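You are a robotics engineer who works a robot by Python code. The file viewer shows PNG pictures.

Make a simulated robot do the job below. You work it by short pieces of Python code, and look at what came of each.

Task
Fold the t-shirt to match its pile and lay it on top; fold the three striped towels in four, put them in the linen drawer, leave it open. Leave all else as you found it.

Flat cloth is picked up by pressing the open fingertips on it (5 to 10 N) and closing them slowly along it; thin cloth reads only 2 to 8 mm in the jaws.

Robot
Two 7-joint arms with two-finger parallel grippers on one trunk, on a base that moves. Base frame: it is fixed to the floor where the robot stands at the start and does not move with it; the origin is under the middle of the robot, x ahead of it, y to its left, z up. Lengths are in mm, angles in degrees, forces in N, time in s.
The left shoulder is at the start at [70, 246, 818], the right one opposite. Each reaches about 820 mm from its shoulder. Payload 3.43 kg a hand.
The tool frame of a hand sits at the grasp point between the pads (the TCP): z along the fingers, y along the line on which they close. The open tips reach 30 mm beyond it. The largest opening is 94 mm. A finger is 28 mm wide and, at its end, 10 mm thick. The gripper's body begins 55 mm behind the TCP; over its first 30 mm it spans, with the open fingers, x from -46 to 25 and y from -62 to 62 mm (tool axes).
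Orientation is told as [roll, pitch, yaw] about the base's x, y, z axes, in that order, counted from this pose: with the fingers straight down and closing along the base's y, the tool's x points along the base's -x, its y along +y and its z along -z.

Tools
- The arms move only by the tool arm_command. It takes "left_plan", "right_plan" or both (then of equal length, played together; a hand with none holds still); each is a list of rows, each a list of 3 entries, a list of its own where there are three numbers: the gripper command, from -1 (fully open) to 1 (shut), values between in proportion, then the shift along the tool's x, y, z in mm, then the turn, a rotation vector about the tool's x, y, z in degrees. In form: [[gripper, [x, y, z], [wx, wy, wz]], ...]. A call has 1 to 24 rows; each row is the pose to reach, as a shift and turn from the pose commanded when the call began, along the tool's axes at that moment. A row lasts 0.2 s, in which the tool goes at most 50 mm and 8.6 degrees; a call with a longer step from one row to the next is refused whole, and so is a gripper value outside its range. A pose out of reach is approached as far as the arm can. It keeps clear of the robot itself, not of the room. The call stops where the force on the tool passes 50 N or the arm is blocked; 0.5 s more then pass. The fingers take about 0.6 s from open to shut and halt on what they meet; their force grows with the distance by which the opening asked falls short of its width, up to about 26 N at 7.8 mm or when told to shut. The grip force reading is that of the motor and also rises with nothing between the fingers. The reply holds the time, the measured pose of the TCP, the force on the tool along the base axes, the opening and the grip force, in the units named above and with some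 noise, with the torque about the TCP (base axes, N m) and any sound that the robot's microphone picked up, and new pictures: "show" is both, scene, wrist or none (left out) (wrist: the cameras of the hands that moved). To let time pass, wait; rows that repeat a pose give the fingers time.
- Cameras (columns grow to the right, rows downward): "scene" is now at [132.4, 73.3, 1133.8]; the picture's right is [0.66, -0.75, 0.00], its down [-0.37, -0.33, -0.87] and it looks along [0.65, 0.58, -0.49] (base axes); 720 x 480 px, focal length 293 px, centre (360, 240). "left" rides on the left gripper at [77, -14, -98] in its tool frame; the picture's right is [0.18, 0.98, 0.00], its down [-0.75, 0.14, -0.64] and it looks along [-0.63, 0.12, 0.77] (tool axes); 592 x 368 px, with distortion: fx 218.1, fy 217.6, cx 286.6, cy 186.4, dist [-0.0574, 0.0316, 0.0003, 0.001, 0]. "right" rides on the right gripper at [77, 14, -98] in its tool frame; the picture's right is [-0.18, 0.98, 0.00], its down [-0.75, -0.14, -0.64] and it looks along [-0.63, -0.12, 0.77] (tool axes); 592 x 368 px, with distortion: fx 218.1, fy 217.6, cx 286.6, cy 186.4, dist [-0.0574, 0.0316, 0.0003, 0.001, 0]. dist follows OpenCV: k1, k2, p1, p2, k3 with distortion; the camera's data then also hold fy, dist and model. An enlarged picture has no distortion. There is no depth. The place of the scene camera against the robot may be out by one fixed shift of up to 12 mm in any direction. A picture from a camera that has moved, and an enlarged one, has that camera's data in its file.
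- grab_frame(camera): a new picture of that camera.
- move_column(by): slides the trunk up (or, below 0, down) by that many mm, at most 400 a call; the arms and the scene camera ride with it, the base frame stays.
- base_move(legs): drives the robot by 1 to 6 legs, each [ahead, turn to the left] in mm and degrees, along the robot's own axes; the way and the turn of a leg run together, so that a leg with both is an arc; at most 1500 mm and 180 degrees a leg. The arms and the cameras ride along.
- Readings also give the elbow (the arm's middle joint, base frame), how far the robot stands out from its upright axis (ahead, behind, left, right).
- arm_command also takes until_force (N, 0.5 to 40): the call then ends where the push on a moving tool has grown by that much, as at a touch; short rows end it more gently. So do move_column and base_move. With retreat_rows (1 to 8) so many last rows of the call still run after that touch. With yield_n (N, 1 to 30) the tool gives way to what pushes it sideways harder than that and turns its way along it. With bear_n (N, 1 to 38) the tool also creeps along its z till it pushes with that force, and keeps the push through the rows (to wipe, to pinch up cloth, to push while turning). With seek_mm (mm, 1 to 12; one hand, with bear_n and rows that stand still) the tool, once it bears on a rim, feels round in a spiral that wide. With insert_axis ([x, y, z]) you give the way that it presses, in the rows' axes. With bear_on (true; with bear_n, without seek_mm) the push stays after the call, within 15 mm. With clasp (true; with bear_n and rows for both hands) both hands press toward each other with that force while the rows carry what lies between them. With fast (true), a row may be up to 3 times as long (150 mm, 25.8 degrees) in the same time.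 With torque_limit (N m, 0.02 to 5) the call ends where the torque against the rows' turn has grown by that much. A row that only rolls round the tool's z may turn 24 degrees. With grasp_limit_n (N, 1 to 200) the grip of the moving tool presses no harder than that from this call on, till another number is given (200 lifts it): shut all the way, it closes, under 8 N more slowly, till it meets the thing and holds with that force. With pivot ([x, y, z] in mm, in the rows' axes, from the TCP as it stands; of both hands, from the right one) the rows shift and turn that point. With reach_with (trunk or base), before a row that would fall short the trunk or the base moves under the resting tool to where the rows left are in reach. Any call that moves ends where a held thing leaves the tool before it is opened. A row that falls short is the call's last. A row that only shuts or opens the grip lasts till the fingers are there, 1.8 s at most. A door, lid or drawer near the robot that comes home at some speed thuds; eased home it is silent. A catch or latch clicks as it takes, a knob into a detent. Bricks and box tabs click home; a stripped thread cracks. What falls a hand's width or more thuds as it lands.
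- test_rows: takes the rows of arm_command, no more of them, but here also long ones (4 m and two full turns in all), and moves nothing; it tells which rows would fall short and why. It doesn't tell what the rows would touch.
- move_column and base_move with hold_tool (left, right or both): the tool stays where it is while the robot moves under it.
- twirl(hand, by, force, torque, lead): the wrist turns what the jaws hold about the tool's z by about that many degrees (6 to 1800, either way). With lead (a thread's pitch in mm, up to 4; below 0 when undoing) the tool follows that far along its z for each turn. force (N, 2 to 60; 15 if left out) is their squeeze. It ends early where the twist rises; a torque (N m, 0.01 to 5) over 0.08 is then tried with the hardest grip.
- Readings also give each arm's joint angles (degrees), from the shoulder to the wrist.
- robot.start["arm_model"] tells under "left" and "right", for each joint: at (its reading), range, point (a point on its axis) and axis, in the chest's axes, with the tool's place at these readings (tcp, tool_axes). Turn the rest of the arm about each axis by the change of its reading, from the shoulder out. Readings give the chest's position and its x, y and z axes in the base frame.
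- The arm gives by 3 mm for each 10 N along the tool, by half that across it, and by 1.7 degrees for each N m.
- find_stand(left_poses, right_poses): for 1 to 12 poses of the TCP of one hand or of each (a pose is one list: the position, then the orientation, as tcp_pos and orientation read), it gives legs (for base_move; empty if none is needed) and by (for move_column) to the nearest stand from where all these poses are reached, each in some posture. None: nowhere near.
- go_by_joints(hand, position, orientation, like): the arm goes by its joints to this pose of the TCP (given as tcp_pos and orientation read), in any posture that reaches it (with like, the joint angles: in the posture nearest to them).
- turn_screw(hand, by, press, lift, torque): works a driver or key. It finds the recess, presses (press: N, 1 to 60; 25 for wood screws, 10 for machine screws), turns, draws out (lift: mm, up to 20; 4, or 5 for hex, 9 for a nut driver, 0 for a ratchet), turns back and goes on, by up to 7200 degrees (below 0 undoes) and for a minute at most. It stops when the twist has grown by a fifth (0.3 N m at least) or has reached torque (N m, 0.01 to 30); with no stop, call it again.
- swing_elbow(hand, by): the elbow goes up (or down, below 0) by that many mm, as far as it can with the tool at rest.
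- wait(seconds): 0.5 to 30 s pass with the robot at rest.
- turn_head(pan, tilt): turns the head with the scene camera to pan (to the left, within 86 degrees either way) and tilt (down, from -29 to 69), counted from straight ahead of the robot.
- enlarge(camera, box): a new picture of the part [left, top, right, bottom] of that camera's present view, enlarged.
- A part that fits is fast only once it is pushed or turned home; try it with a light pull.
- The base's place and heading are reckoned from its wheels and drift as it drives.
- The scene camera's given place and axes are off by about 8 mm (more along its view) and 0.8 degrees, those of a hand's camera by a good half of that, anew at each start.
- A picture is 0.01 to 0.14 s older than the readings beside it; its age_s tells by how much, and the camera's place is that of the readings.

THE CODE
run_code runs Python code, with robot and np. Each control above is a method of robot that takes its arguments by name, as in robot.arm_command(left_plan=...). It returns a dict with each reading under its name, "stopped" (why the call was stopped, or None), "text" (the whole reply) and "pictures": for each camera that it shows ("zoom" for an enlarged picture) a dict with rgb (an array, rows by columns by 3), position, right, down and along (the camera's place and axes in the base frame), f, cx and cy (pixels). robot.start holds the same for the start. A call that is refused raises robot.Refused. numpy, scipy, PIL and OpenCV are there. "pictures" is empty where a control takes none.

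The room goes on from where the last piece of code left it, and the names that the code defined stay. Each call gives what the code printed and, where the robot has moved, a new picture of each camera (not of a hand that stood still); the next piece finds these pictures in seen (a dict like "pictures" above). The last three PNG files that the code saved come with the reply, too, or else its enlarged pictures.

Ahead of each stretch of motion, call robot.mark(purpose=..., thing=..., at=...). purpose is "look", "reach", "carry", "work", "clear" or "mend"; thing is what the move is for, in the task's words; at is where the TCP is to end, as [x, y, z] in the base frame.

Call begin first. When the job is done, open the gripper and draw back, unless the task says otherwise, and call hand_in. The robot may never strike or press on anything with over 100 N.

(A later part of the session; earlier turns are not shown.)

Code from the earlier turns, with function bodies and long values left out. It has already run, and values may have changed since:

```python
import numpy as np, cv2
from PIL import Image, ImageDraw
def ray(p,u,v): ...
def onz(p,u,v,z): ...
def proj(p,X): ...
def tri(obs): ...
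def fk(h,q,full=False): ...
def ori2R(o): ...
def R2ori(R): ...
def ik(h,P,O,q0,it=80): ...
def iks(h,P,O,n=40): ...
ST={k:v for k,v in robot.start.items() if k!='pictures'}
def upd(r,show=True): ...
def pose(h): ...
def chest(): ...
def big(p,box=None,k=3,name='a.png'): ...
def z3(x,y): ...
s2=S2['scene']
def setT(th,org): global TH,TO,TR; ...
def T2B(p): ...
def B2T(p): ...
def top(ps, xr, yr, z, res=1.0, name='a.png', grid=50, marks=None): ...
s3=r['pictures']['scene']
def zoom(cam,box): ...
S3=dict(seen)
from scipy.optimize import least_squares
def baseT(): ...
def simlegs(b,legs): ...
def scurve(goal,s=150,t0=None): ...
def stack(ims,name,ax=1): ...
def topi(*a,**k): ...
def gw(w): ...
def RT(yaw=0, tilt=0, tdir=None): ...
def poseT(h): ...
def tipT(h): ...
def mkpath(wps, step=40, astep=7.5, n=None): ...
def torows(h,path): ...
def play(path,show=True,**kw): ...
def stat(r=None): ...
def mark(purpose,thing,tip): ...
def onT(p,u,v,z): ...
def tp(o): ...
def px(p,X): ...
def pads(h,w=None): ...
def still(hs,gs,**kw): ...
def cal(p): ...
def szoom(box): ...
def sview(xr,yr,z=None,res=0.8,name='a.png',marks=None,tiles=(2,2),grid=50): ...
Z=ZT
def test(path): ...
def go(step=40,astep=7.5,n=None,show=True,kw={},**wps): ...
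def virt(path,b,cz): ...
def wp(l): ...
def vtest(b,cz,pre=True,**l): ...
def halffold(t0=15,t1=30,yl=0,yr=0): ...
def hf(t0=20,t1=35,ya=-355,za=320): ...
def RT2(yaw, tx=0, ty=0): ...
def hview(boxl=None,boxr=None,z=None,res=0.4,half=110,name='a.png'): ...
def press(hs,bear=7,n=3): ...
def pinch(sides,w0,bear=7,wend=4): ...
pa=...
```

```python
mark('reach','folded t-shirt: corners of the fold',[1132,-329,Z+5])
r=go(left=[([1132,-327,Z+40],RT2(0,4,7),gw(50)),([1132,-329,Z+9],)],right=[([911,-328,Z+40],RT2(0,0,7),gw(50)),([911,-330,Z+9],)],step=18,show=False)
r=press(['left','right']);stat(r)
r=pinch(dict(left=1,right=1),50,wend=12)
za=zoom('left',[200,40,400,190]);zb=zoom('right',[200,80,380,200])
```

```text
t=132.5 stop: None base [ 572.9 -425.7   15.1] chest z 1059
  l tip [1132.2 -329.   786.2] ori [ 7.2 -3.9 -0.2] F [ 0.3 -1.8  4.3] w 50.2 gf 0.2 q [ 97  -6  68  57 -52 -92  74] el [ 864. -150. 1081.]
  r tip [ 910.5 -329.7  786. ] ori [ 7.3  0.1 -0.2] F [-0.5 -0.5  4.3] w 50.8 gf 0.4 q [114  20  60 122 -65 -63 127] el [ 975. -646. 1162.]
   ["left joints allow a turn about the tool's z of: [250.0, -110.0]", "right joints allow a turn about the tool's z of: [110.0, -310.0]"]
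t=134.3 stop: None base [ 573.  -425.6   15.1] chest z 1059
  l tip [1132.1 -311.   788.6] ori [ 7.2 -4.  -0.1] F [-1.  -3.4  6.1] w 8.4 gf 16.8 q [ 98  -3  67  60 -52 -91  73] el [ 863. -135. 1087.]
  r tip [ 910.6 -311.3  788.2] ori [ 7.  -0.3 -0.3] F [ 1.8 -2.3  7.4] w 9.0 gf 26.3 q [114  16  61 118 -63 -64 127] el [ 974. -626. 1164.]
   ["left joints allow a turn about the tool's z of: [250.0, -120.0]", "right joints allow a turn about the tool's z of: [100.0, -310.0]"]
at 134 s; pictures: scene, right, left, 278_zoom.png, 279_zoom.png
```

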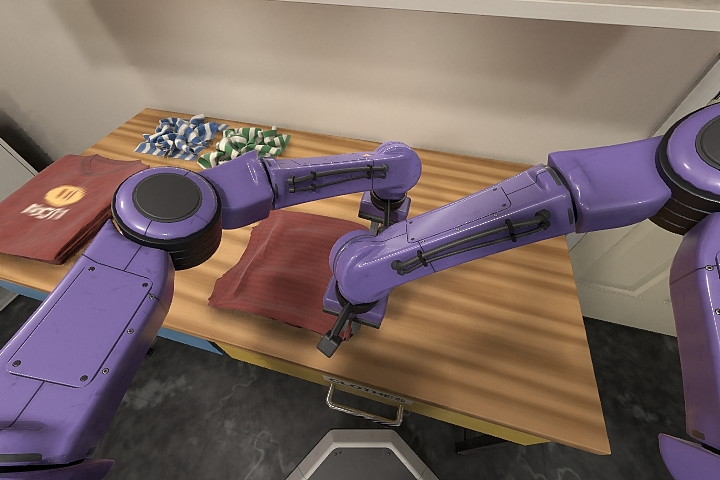

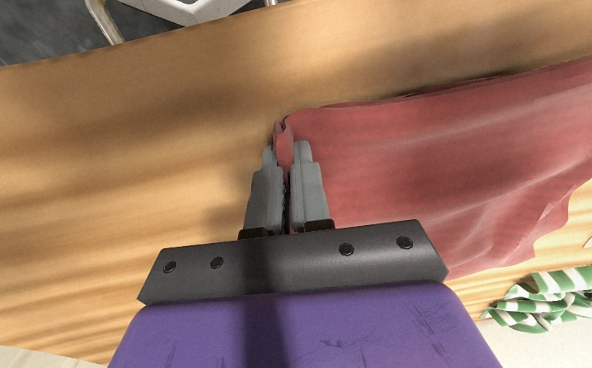

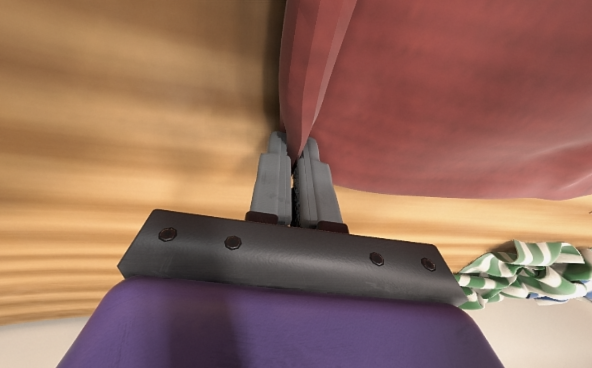

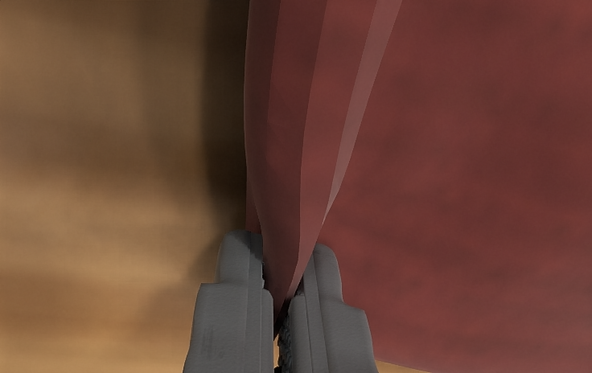

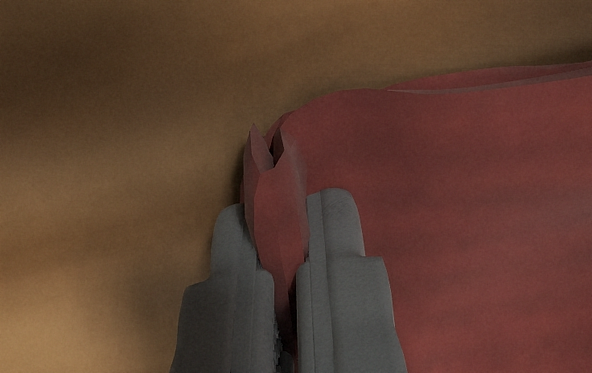

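```python
def pair(cx,cy,z,yaw,half,tilt=0,g=None,gy=90):
    # yaw: heading that the hands' pair faces; gy: tool yaw against it
    a=np.radians(yaw);n=np.array([-np.sin(a),np.cos(a),0]);c=np.array([cx,cy,z])
    M=RT(yaw+gy,tilt,yaw)
    return (c+half*n,M,g),(c-half*n,M,g)
def pairs(l):
    p=[pair(*a) for a in l];return dict(left=[a[0] for a in p],right=[a[1] for a in p])
mark('carry','folded t-shirt',[998,-196,Z+390])
r=upd(robot.move_column(by=150),False);stat(r)
W=pairs([(1018,-300,Z+260,-86,110.5,0),(1015,-300,Z+345,-65,110.5,8),(1020,-302,Z+385,-38,110.5,18),(1024,-303,Z+390,-10,110.5,28),(1027,-303,Z+390,15,110.5,35)])
r=go(**W,step=25,astep=5.5)
```

```text
t=136.7 stop: None base [ 572.9 -425.7   15.1] chest z 1209
  l tip [1133.3 -308.9  934.4] ori [ 7.1 -3.9 -0.1] F [-0.5 -0.9 -1.5] w 8.1 gf 15.8 q [ 97  -3  67  60 -52 -91  72] el [ 863. -134. 1235.]
  r tip [ 911.3 -310.5  935.3] ori [ 6.9 -0.2 -0.2] F [ 0.2 -0.1 -0.6] w 8.7 gf 26.0 q [114  16  61 118 -64 -64 127] el [ 974. -625. 1313.]
24 rows: left hand would fall short: row 24 (row 24: joint 1, 7 at its end (1 is at the shoulder); short by 6.0 mm and 3.0 degrees; another posture of the arm reaches the last pose; with reach_with the robot looks for a place from which the rows are in reach)
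Traceback (most recent call last):
  File "code55", line 11, in <module>
    r=go(**W,step=25,astep=5.5)
  File "code30", line 8, in go
    assert test(pa),'not in reach'
           ~~~~^^^^
AssertionError: not in reach
at 137 s; pictures: scene, right, left
```

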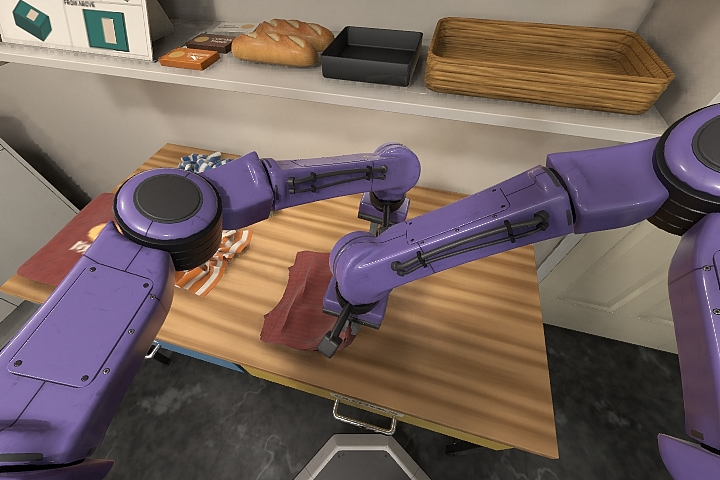

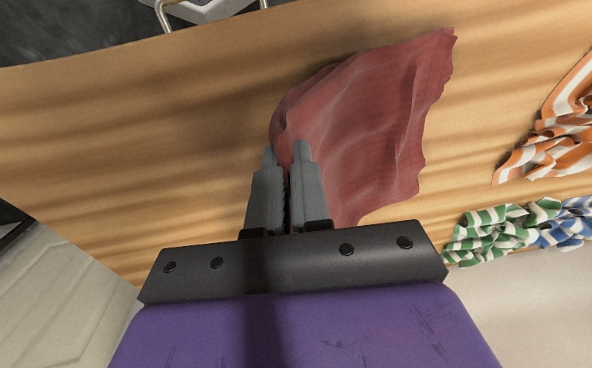

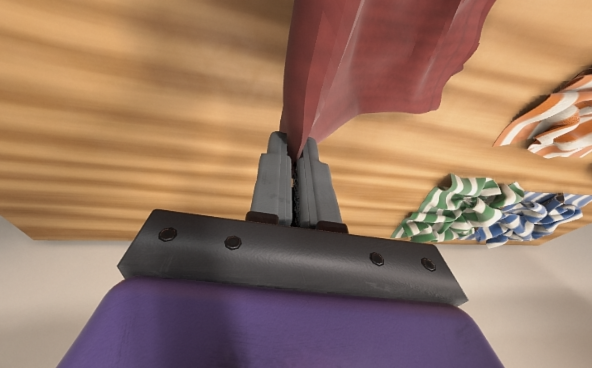

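```python
def ctest(real,b,cz,vir):
    pa={h:wp([w[:2] for w in real[h]])+virt({h:wp([w[:2] for w in vir[h]])},b,cz)[h] for h in real}
    return robot.test_rows(**{h+'_plan':torows(h,pa[h]) for h in pa})['text']
W=pairs([(1018,-300,Z+260,-86,110.5,0),(1015,-290,Z+345,-65,110.5,8),(1020,-275,Z+385,-38,110.5,18),(1024,-260,Z+390,-5,110.5,32)])
LD=pairs([(1170,460,Z+375,0,110.5,45),(1170,460,Z+320,0,110.5,45),(1050,460,Z+190,0,110.5,45),(960,460,Z+100,0,110.5,45),(915,460,Z+58,0,110.5,48)])
for b in[(480,460,0),(480,350,0),(480,300,10),(500,250,20),(470,200,20),(520,150,30)]:
    for cz in(1209,):
        print(b,cz,ctest(W,b,cz,LD)[:330].replace('\n',' | '))
```

```text
(480, 460, 0) 1209 left hand would fall short: row 9 (row 9: joint 5, 7 at its end (1 is at the shoulder); short by 37.0 mm and 3.0 degrees; another posture of the arm reaches the last pose; with reach_with the robot looks for a place from which the rows are in reach)
(480, 350, 0) 1209 left hand would fall short: row 9 (row 9: joint 3, 7 at its end (1 is at the shoulder); short by 22.0 mm and 1.0 degrees; another posture of the arm reaches the last pose; with reach_with the robot looks for a place from which the rows are in reach)
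(480, 300, 10) 1209 every row is in reach
(500, 250, 20) 1209 every row is in reach
(470, 200, 20) 1209 every row is in reach
(520, 150, 30) 1209 every row is in reach
at 137 s; pictures: scene
```

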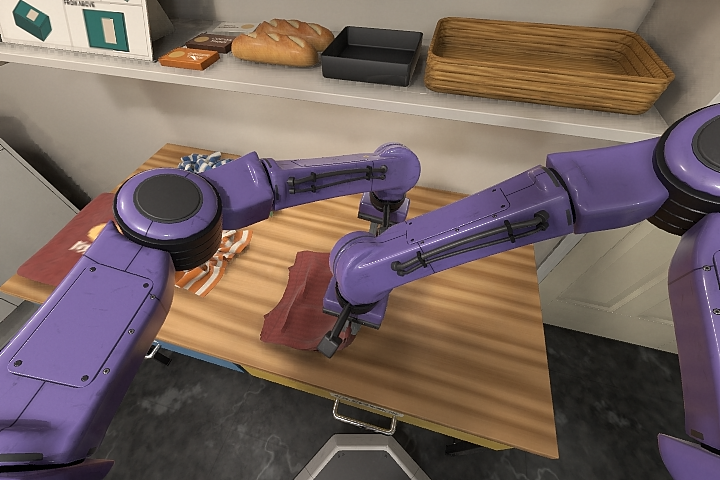

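```python
print(ctest(W,(510,190,24),1209,LD))
r=go(**W,step=25,astep=5.5)
print(ST['stands out'])
```

```text
every row is in reach
t=141.6 stop: None base [ 573.  -425.6   15.1] chest z 1209
  l tip [1033.6 -150.5 1171.9] ori [-31.8   0.   84.8] F [ 1.4 -0.7 -1.2] w 7.8 gf 14.7 q [142  50  60 118 -58 -74 154] el [ 654.   68. 1360.]
  r tip [1015.4 -369.9 1170.9] ori [-31.9   0.   85. ] F [-0.6 -0.1  0.3] w 8.4 gf 26.0 q [ 120   28   90  118  -47 -125   60] el [ 958. -690. 1342.]
   ["left joints allow a turn about the tool's z of: [340.0, -40.0]", "right joints allow a turn about the tool's z of: [150.0, -260.0]"]
[530.0, 270.0, 530.0, 410.0]
at 142 s; pictures: scene, right, left
```

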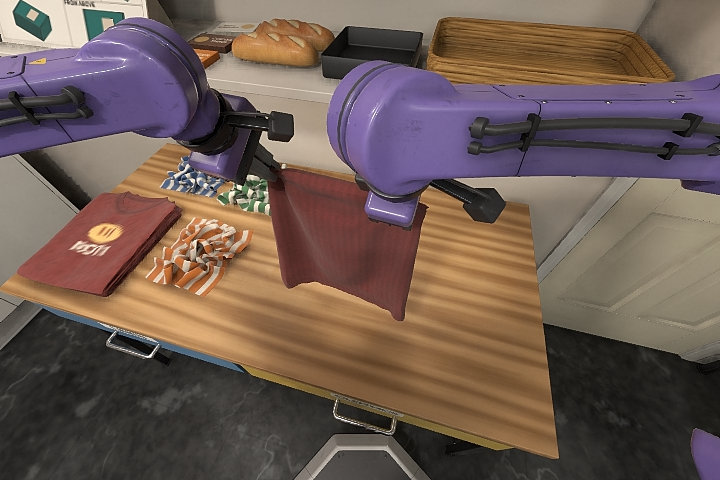

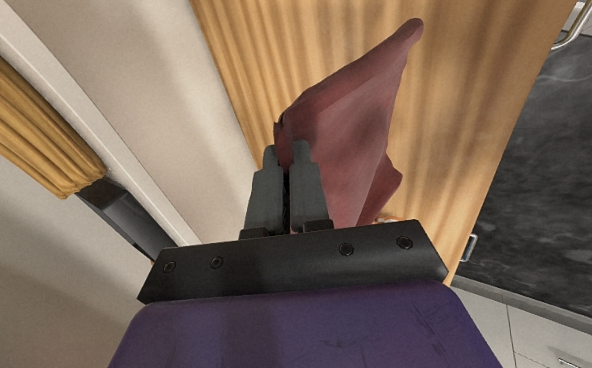

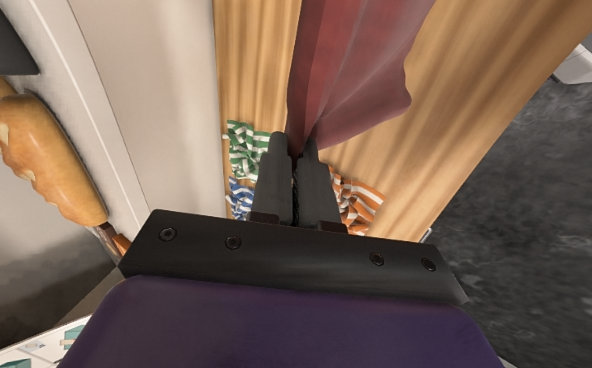

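```python
goal=np.array([510,190,24.]);b=baseT()
f=lambda v:simlegs(b,[[0,v[0]],[v[1],0],[130,goal[2]-b[2]-v[0]]])[:2]-goal[:2]
v=least_squares(f,[85,500]).x;legs=[[0,float(v[0])],[float(v[1]),0],[130,float(goal[2]-b[2]-v[0])]];print(legs)
mark('carry','folded t-shirt to its pile',[922,533,Z+390])
r=upd(robot.base_move(legs=legs),False);stat(r)
```

```text
[[0, 87.81641933048486], [521.4432389011532, 0], [130, -78.91641933048486]]
t=152.6 stop: None base [501.7 191.2  24.9] chest z 1210
  l tip [ 909.4  539.8 1172. ] ori [-32.1   0.2  94.4] F [ 1.1 -0.5 -0.1] w 7.4 gf 13.9 q [141  51  60 118 -59 -74 154] el [ 497.  692. 1356.]
  r tip [ 928.2  320.2 1171. ] ori [-31.9   0.2  94.7] F [0.  0.  0.9] w 8.1 gf 25.2 q [ 120   28   89  118  -47 -125   60] el [ 926.   -5. 1344.]
at 153 s; pictures: scene, right, left
```

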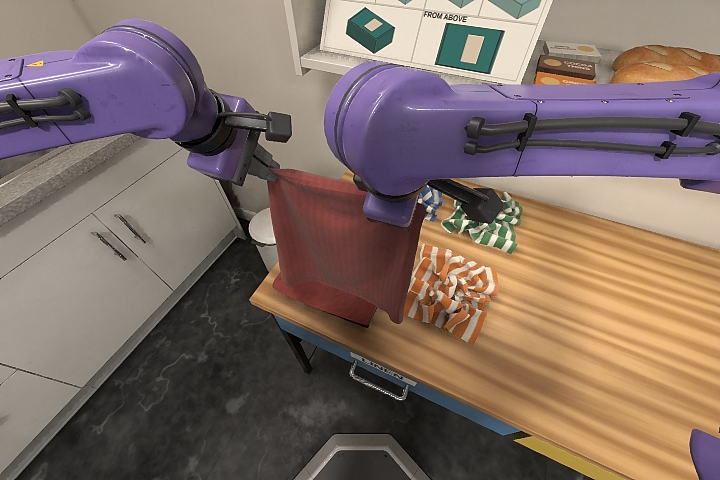

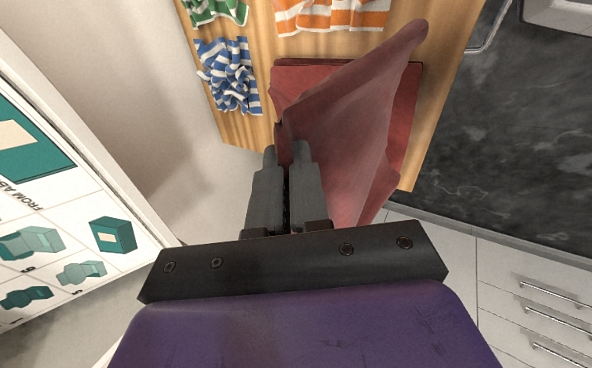

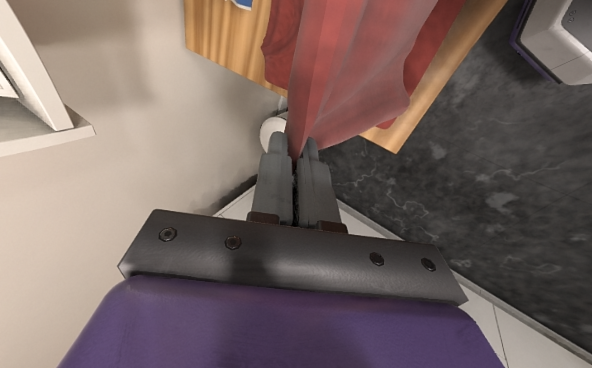

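```python
S8=dict(seen);s8=cal(S8['scene'])
print('table corner',onT(s8,249,301,Z),onT(S8['left'],396,153,Z),onT(S8['right'],411,192,Z),'front edge',onT(s8,520,430,Z),onT(s8,600,466,Z))
print('hem corner right',tp([(s8,400,322),(S8['right'],422,22)]))
print('hem corner left',tp([(s8,289,287),(S8['right'],400,178),(S8['left'],408,100)]))
print('pile near right',tp([(s8,368,324),(S8['right'],421,65)]))
zr=zoom('right',[180,0,450,200]);zl=zoom('left',[180,0,520,200])
stack([topi([zr],(800,1350),(250,680),Z+30,0.7),topi([zl],(800,1350),(250,680),Z+30,0.7)],'a.png')
sview((760,1540),(-250,700),res=0.8,name='b.png',z=Z);
```

```text
table corner [816.6 664.9 781. ] [824.1 658.7 781. ] [829.8 660.5 781. ] front edge [817.   -4.2 781. ] [ 820.5 -147.2  781. ]
hem corner right (array([893.7, 287.6, 860. ]), [0.4, 0.4])
hem corner left (array([859.5, 538.8, 886.8]), [7.0, 3.5, 6.2])
pile near right (array([884.8, 358.2, 794.3]), [0.3, 0.3])
at 154 s; pictures: a.png, b.png
```

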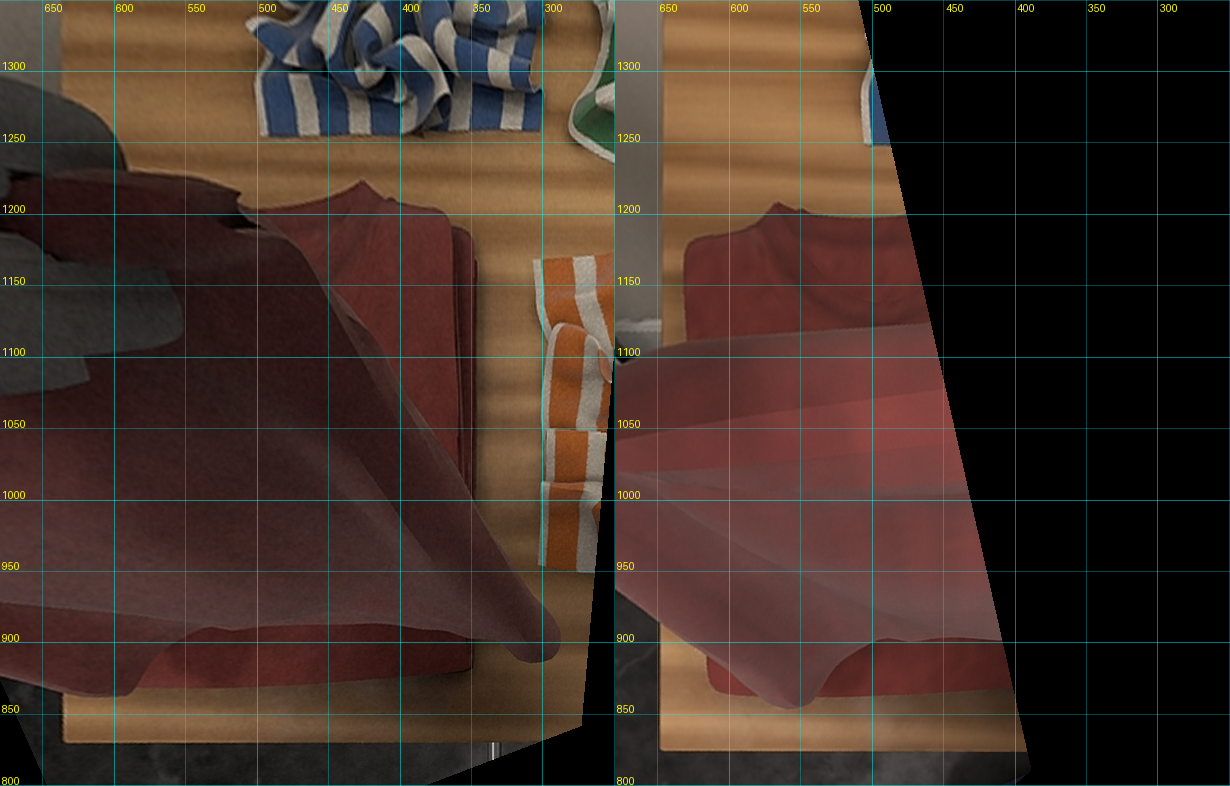

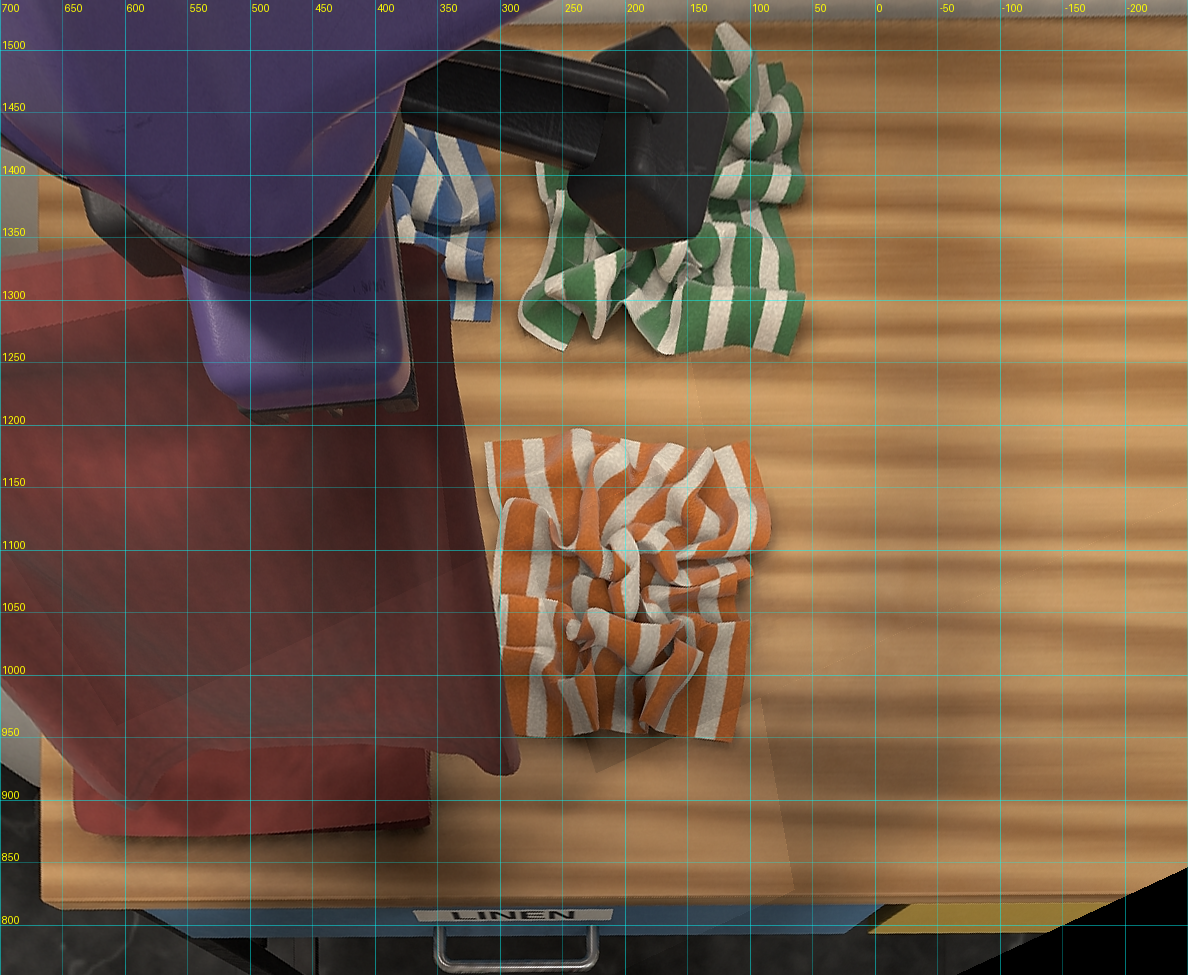

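```python
print('panel',tp([(s8,298,71),(S8['left'],94,133)]))
def pp(x,z,tilt,dy=0): return (x,487+(x-870)*0.036+dy,z,2.3,110.5,tilt)
W=pairs([pp(1060,Z+385,48),pp(1190,Z+368,64)])
LD=pairs([pp(1215,Z+345,66),pp(1150,Z+280,62),pp(1050,Z+188,55),pp(960,Z+100,50),pp(913,Z+58,48)])
print(ctest(W,baseT(),ST['chest position'][2],LD))
r=go(**W,step=22,astep=5)
```

```text
panel (array([1249.4,  706.7, 1168.2]), [6.9, 6.9])
every row is in reach
t=157.1 stop: None base [501.7 191.2  24.9] chest z 1209
  l tip [1185.6  608.3 1149. ] ori [-63.7  -0.1  92.2] F [ 1.6 -1.9 -1.9] w 7.4 gf 14.2 q [109  25  64  67 -96 -26 136] el [ 658.  642. 1286.]
  r tip [1194.6  387.6 1149.2] ori [-63.6   0.1  92.1] F [ 0.6 -0.6  1.3] w 7.8 gf 24.7 q [ 101   20   82   83 -112 -101   32] el [ 950.   48. 1260.]
   ["left joints allow a turn about the tool's z of: [310.0, -40.0]", "right joints allow a turn about the tool's z of: [170.0, -210.0]"]
at 157 s; pictures: scene, right, left
```

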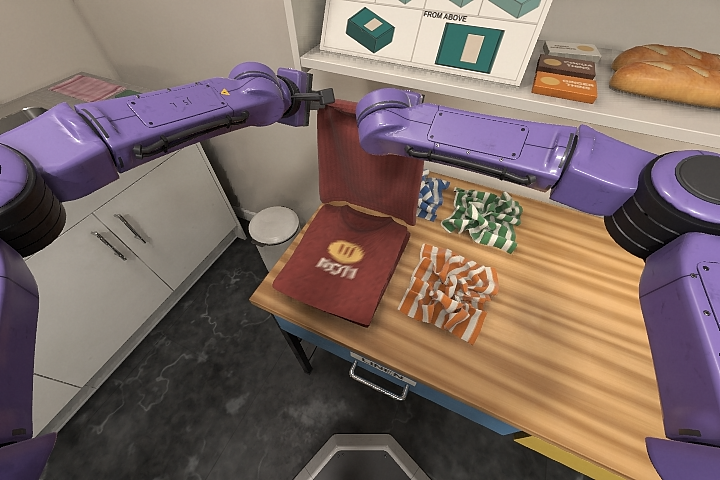

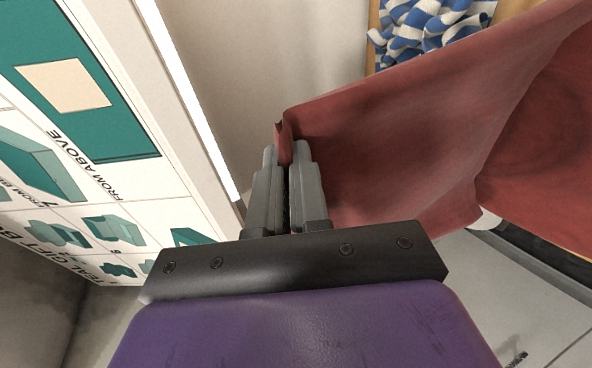

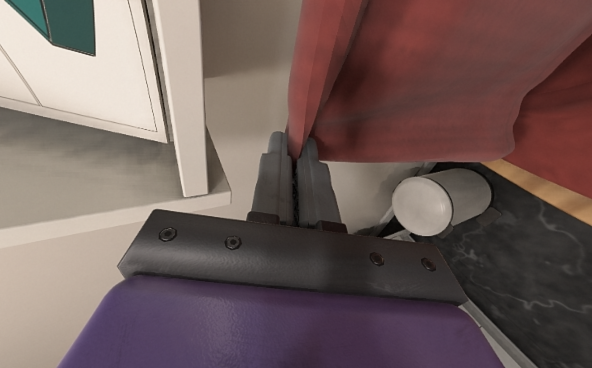

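```python
S9=dict(seen);s9=cal(S9['scene'])
zs=szoom([260,150,470,340])
print('left hem',tp([(s9,320,201),(S9['left'],513,151),(S9['right'],481,215)]))
print('right hem',tp([(s9,414,226),(S9['right'],600,8)]))
print('panel',tp([(s8,298,71),(S8['left'],94,133),(S9['left'],231,204)]),'shelf',tp([(s8,303,62),(S8['left'],72,127),(S9['left'],208,193)]))
_=top([s9,zs],(800,1350),(250,700),Z+28,0.6)
```

```text
left hem (array([1152.2,  621.6,  855.8]), [12.7, 9.7, 7.0])
right hem (array([1179.2,  358.1,  852.7]), [9.7, 9.7])
panel (array([1225.3,  691.8, 1176.4]), [7.5, 7.2, 3.0]) shelf (array([1234.4,  680.6, 1195.4]), [6.6, 7.1, 2.3])
at 161 s; pictures: a.png
```

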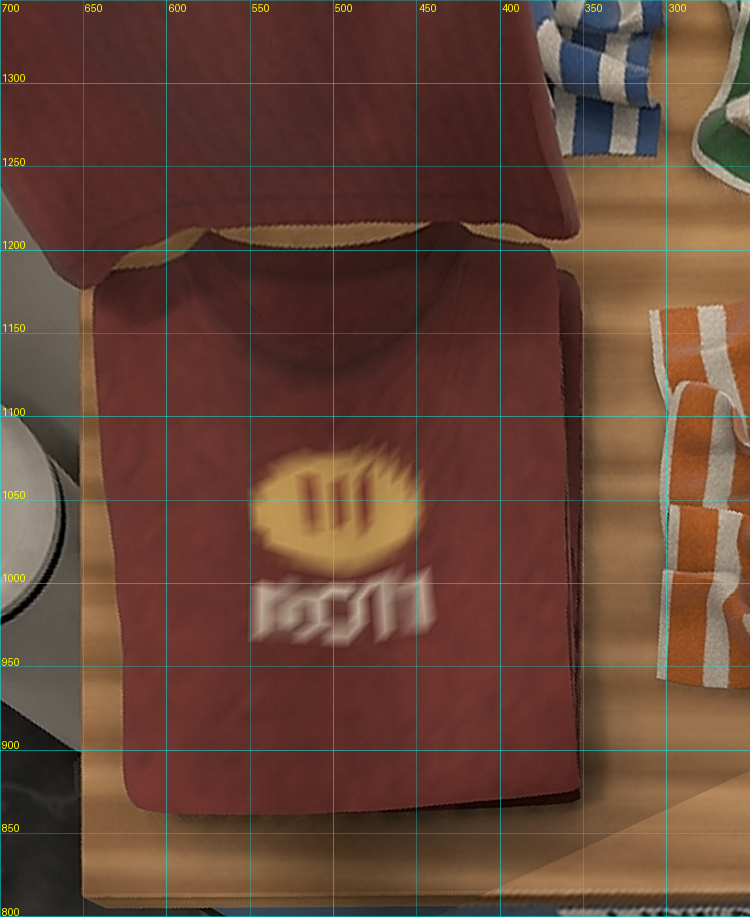

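```python
LD=pairs([pp(1222,Z+352,66),pp(1238,Z+328,68),pp(1205,Z+308,66),pp(1150,Z+268,62),pp(1050,Z+185,55),pp(975,Z+116,51)])
mark('carry','folded t-shirt: lay it on the pile',[913,598,Z+58])
r=go(**LD,step=20,astep=5)
zs=szoom([260,150,470,340])
```

```text
t=165.8 stop: None base [501.7 191.2  24.9] chest z 1209
  l tip [972.3 600.6 896.8] ori [-51.4   0.2  92.4] F [ 1.8 -0.5 -0.7] w 7.4 gf 14.0 q [  65   59   89  109 -143  -41  159] el [ 506.  720. 1136.]
  r tip [980.5 380.5 895.4] ori [-51.4  -0.1  92.5] F [ 0.8 -0.9  1.5] w 7.8 gf 24.4 q [  78   13   72  102 -109 -122   72] el [ 938.   83. 1142.]
   ["left joints allow a turn about the tool's z of: [360.0, -40.0]", "right joints allow a turn about the tool's z of: [140.0, -250.0]"]
at 166 s; pictures: scene, right, left, 311_zoom.png
```

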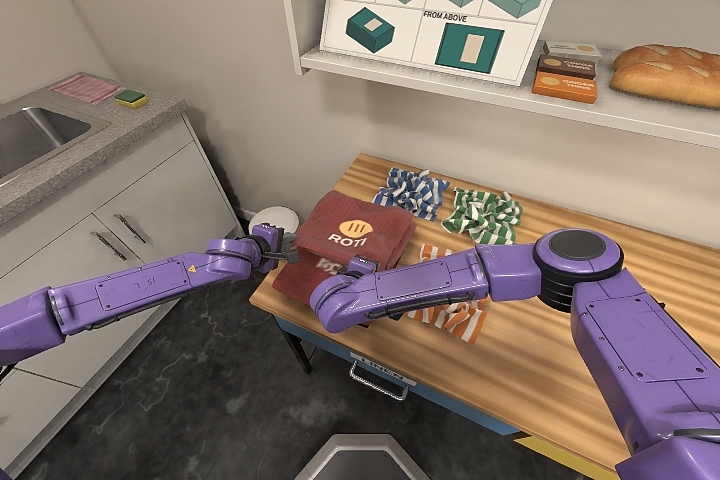

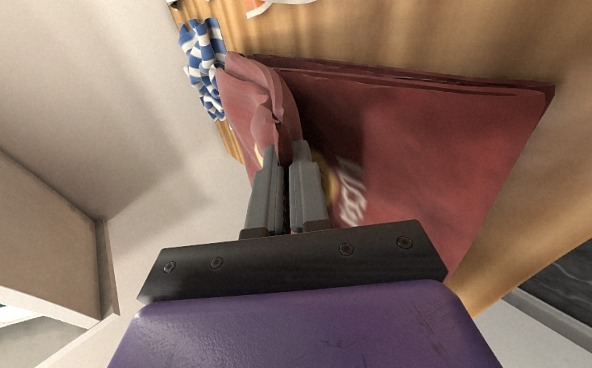

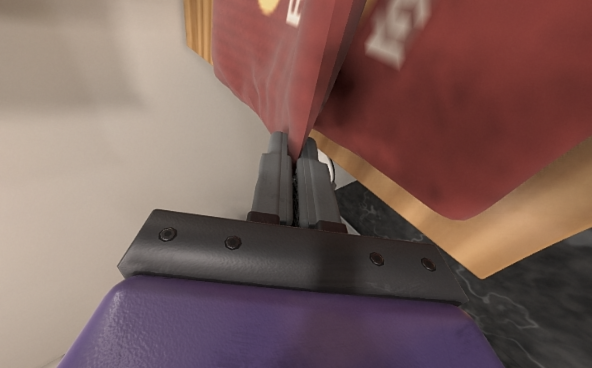

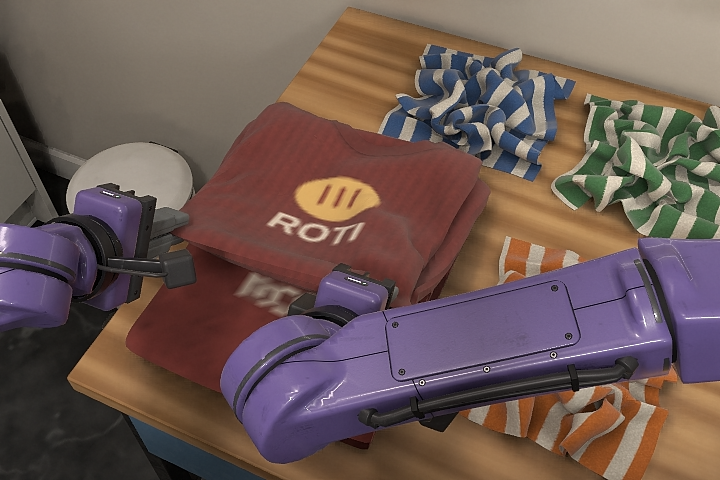

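```python
r=go(**pairs([pp(940,Z+80,49),pp(910,Z+52,48)]),step=15,astep=5)
zs=szoom([260,150,470,340]);s9=cal(robot.grab_frame(camera='scene')['pictures']['scene'])
_=top([s9,zs],(800,1350),(250,700),Z+42,0.6)
```

```text
t=169.3 stop: None base [501.8 191.1  24.9] chest z 1211
  l tip [905.8 599.1 833.2] ori [-48.2  -0.1  92.4] F [ 3.4 -1.5  0.9] w 7.8 gf 14.3 q [  42   64  104  114 -152  -40  157] el [ 453.  712. 1101.]
  r tip [915.2 378.3 833.2] ori [-48.1   0.   92.4] F [ 1.1 -0.1  3.7] w 8.1 gf 25.5 q [  71    6   67  100 -109 -124   82] el [ 916.  108. 1107.]
   ["left joints allow a turn about the tool's z of: [350.0, -40.0]", "right joints allow a turn about the tool's z of: [130.0, -260.0]"]
at 170 s; pictures: scene, right, left, a.png
```

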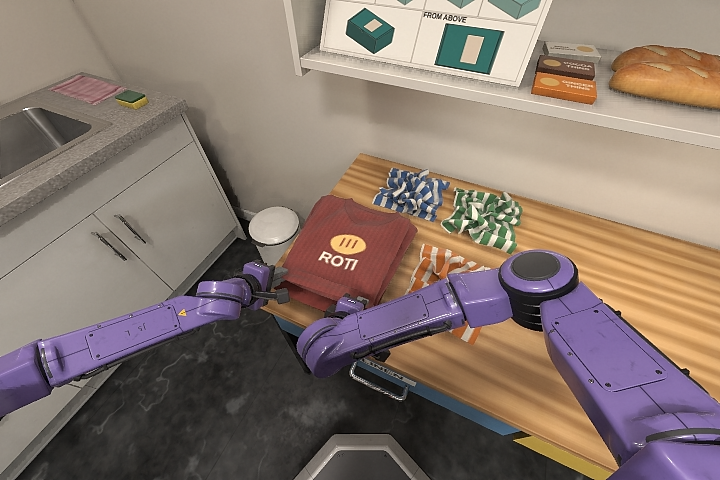

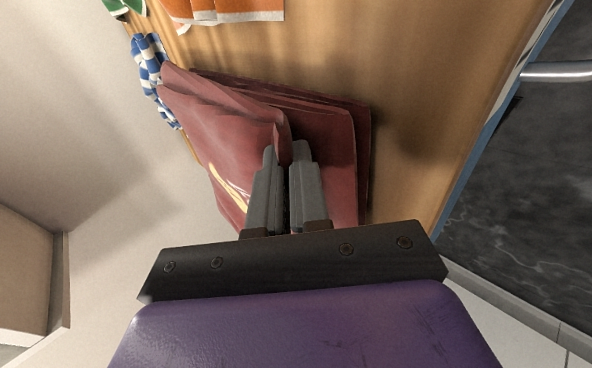

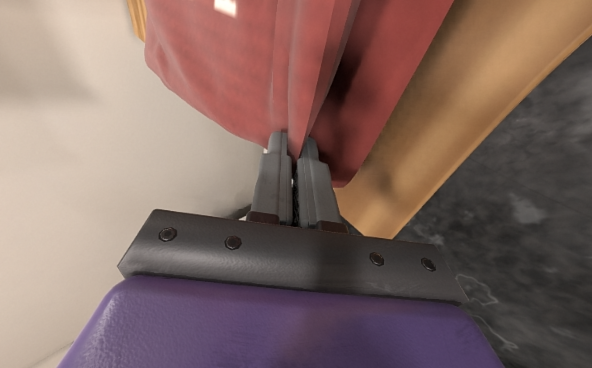

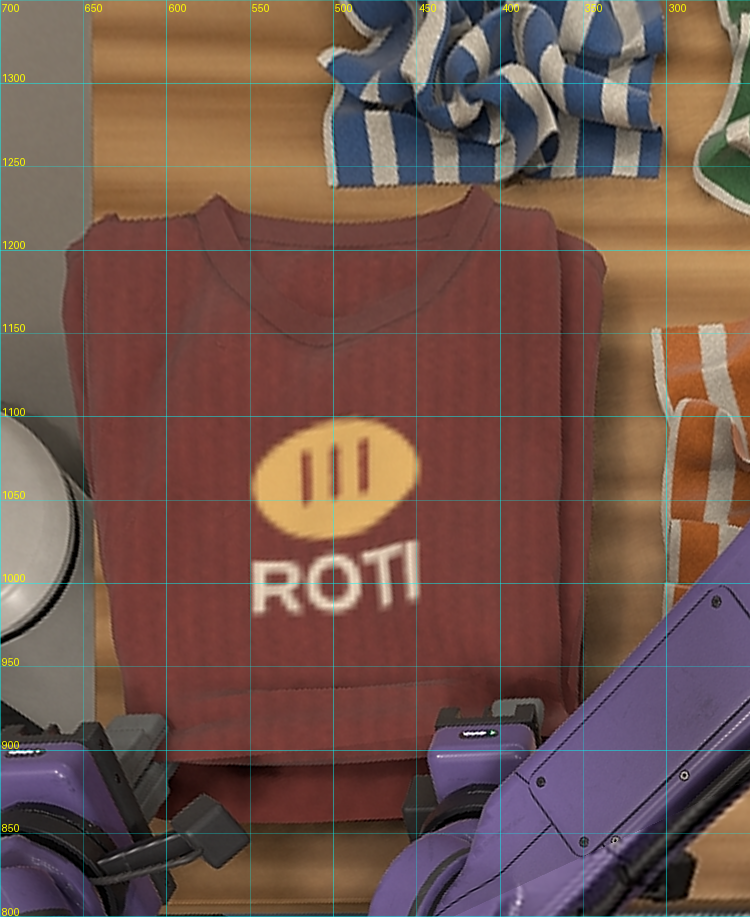

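```python
r=go(**pairs([pp(902,Z+51,48)]),step=8,show=False)
mark('clear','folded t-shirt',[850,596,Z+90])
r=still(['left','right'],[gw(26)])
r=go(**pairs([pp(862,Z+56,42),pp(850,Z+110,25)]),step=18,astep=6)
zs=szoom([260,150,470,340]);s9=cal(robot.grab_frame(camera='scene')['pictures']['scene'])
_=top([s9,zs],(800,1350),(250,700),Z+45,0.6)
```

```text
t=176.7 stop: None base [501.7 191.2  24.9] chest z 1210
  l tip [844.9 597.6 889.6] ori [-24.7  -0.1  91.9] F [ 0.7 -0.8 -0.7] w 25.7 gf 0.0 q [  58   70  103  123 -103  -72  145] el [ 450.  727. 1148.]
  r tip [854.6 376.7 890.8] ori [-24.5  -0.3  92.4] F [-0.3 -0.6  0.9] w 26.0 gf 0.1 q [  73   12   83  111  -87 -123   74] el [ 932.   83. 1124.]
   ["left joints allow a turn about the tool's z of: [320.0, -20.0]", "right joints allow a turn about the tool's z of: [100.0, -240.0]"]
at 177 s; pictures: scene, right, left, a.png
```

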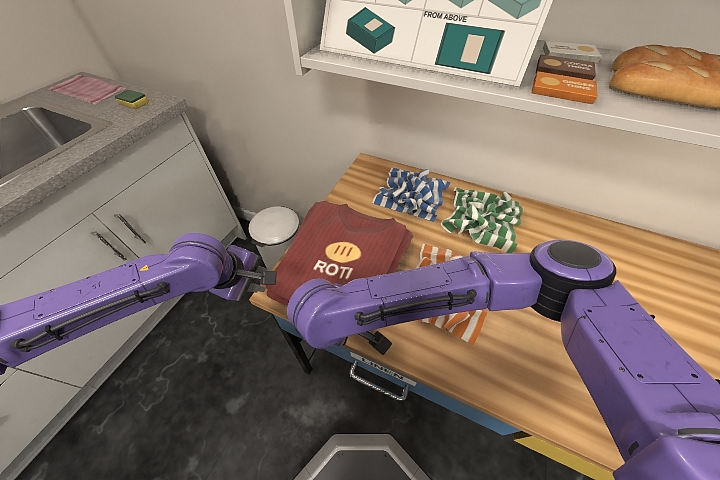

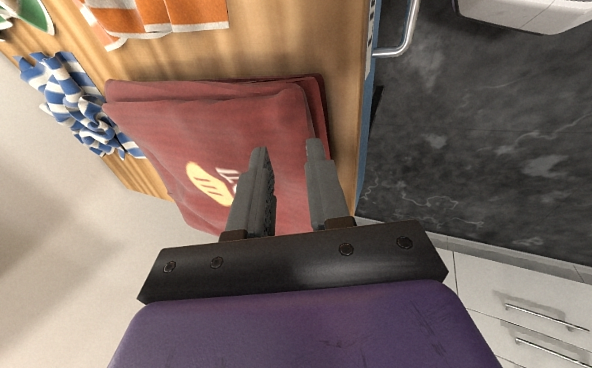

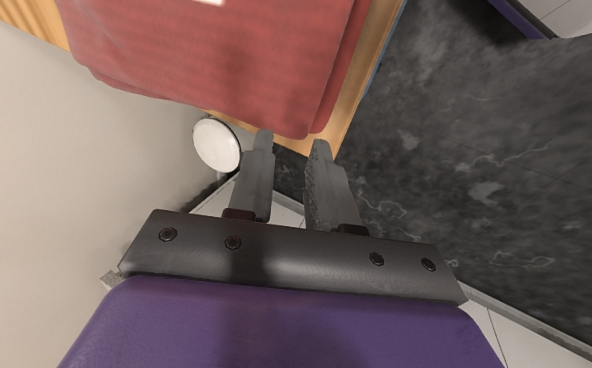

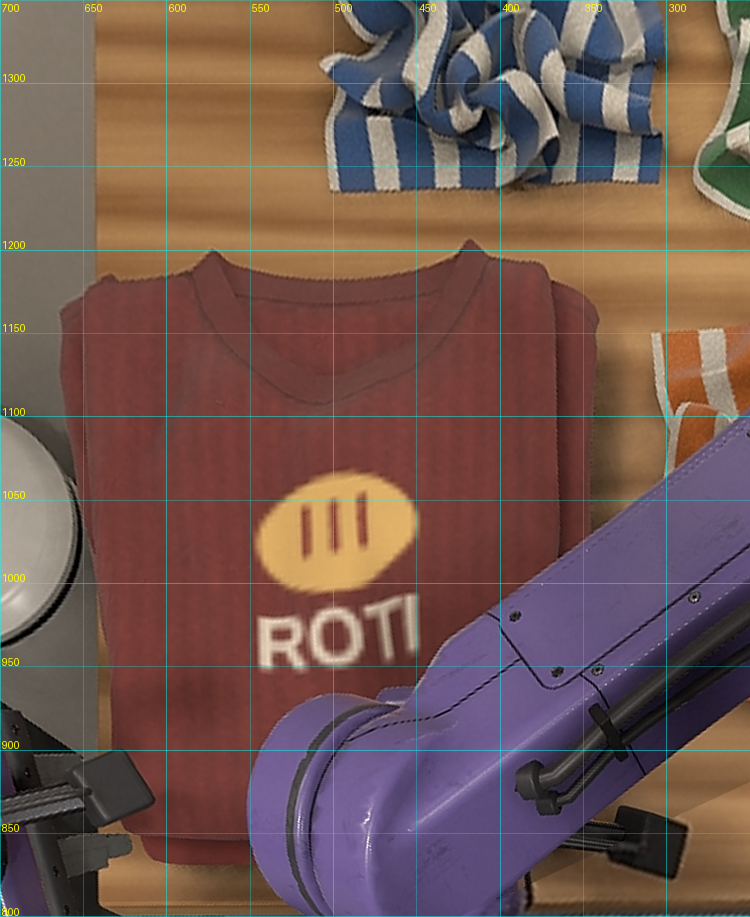

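```python
zr=zoom('right',[90,40,400,260]);zl=zoom('left',[40,0,420,200])
stack([topi([zr],(780,1300),(280,700),Z+14,0.65),topi([zl],(780,1300),(280,700),Z+14,0.65)],'a.png')
stack([np.array(Image.fromarray(zr['rgb']).resize((1184,int(zr['rgb'].shape[0]*1184/zr['rgb'].shape[1]))))],'b.png')
```

```text
at 177 s; pictures: a.png, b.png
```

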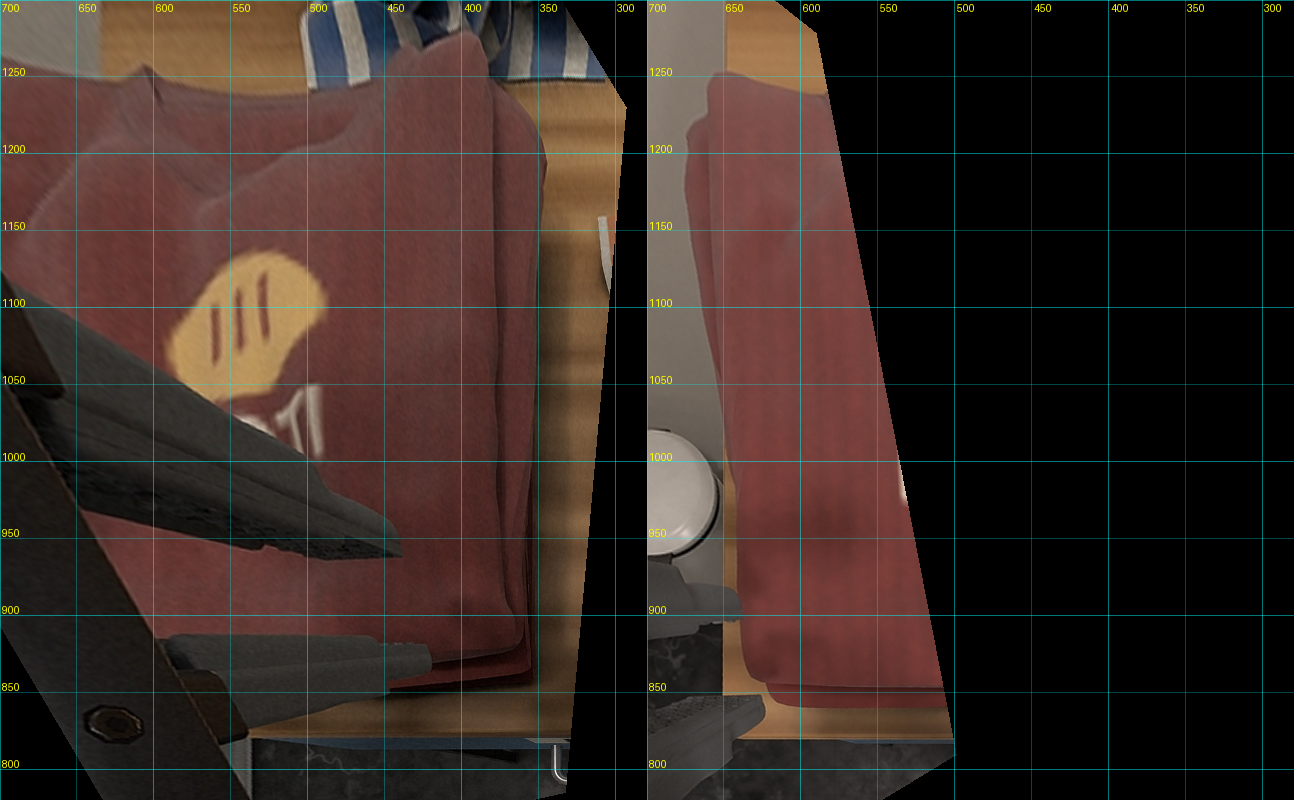

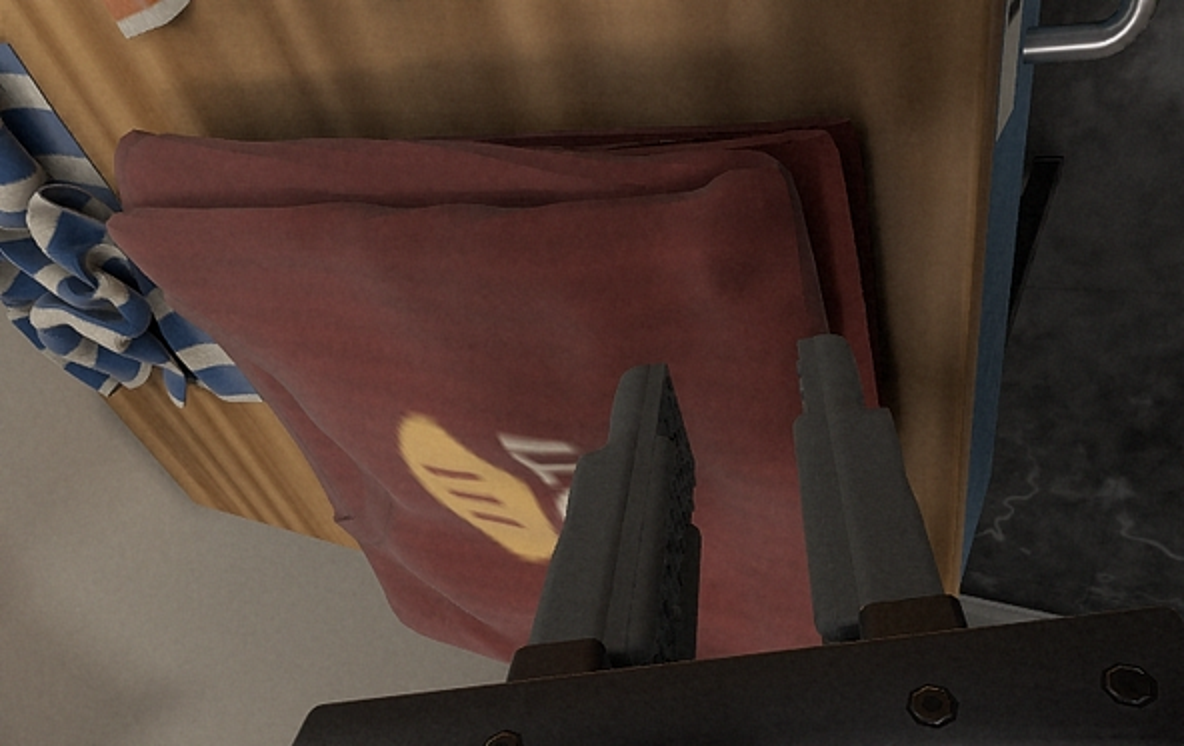

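```python
b=baseT()
print(vtest((610,241,24.9),1130,pre=False,left=[([960,640,Z+110],RT(92,10,0)),([1125,686,Z+60],RT(92)),([1125,686,Z+8],RT(92)),([1125,654,Z+32],RT(92))],right=[([960,400,Z+110],RT(92,10,0)),([1135,320,Z+60],RT(92)),([1135,320,Z+8],RT(92)),([1135,350,Z+32],RT(92))]))
print(vtest((610,241,24.9),1210,pre=False,left=[([960,640,Z+110],RT(92,10,0)),([1125,686,Z+60],RT(92)),([1125,686,Z+8],RT(92)),([1125,654,Z+32],RT(92))],right=[([960,400,Z+110],RT(92,10,0)),([1135,320,Z+60],RT(92)),([1135,320,Z+8],RT(92)),([1135,350,Z+32],RT(92))]))
```

```text
every row is in reach
every row is in reach
at 177 s; pictures: scene
```

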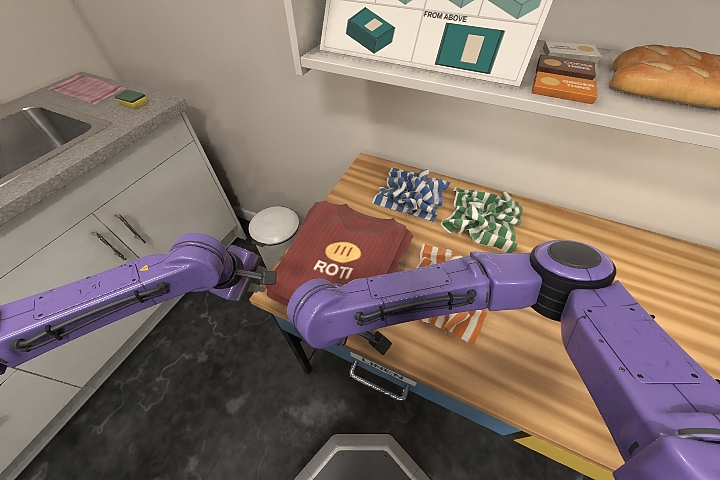

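```python
mark('reach','folded t-shirt: flared corners',[1125,686,Z+70])
r=upd(robot.base_move(legs=[[120,0]]),False)
r=go(left=[([1060,672,Z+100],RT(92,8,0),gw(56)),([1125,688,Z+70],RT(92))],right=[([1060,360,Z+105],RT(92,8,0),gw(56)),([1135,322,Z+70],RT(92))],step=30)
hview(z=Z+28,half=120)
```

```text
t=180.4 stop: None base [609.6 239.1  25. ] chest z 1209
  l tip [1126.4  688.9  849.5] ori [ 0.2  0.  92. ] F [-0.5 -0.7  1.2] w 55.8 gf 0.0 q [ 73  14 102  38 -76 -98 120] el [ 800.  650. 1129.]
  r tip [1136.3  322.6  850.3] ori [ 0.2  0.  92.2] F [-0.1  0.3  0.7] w 56.1 gf 0.1 q [  65   38  100   92  -78 -102   19] el [1046.    2. 1110.]
   ["left joints allow a turn about the tool's z of: [290.0, -50.0]", "right joints allow a turn about the tool's z of: [150.0, -190.0]"]
at 180 s; pictures: scene, right, left, a.png
```

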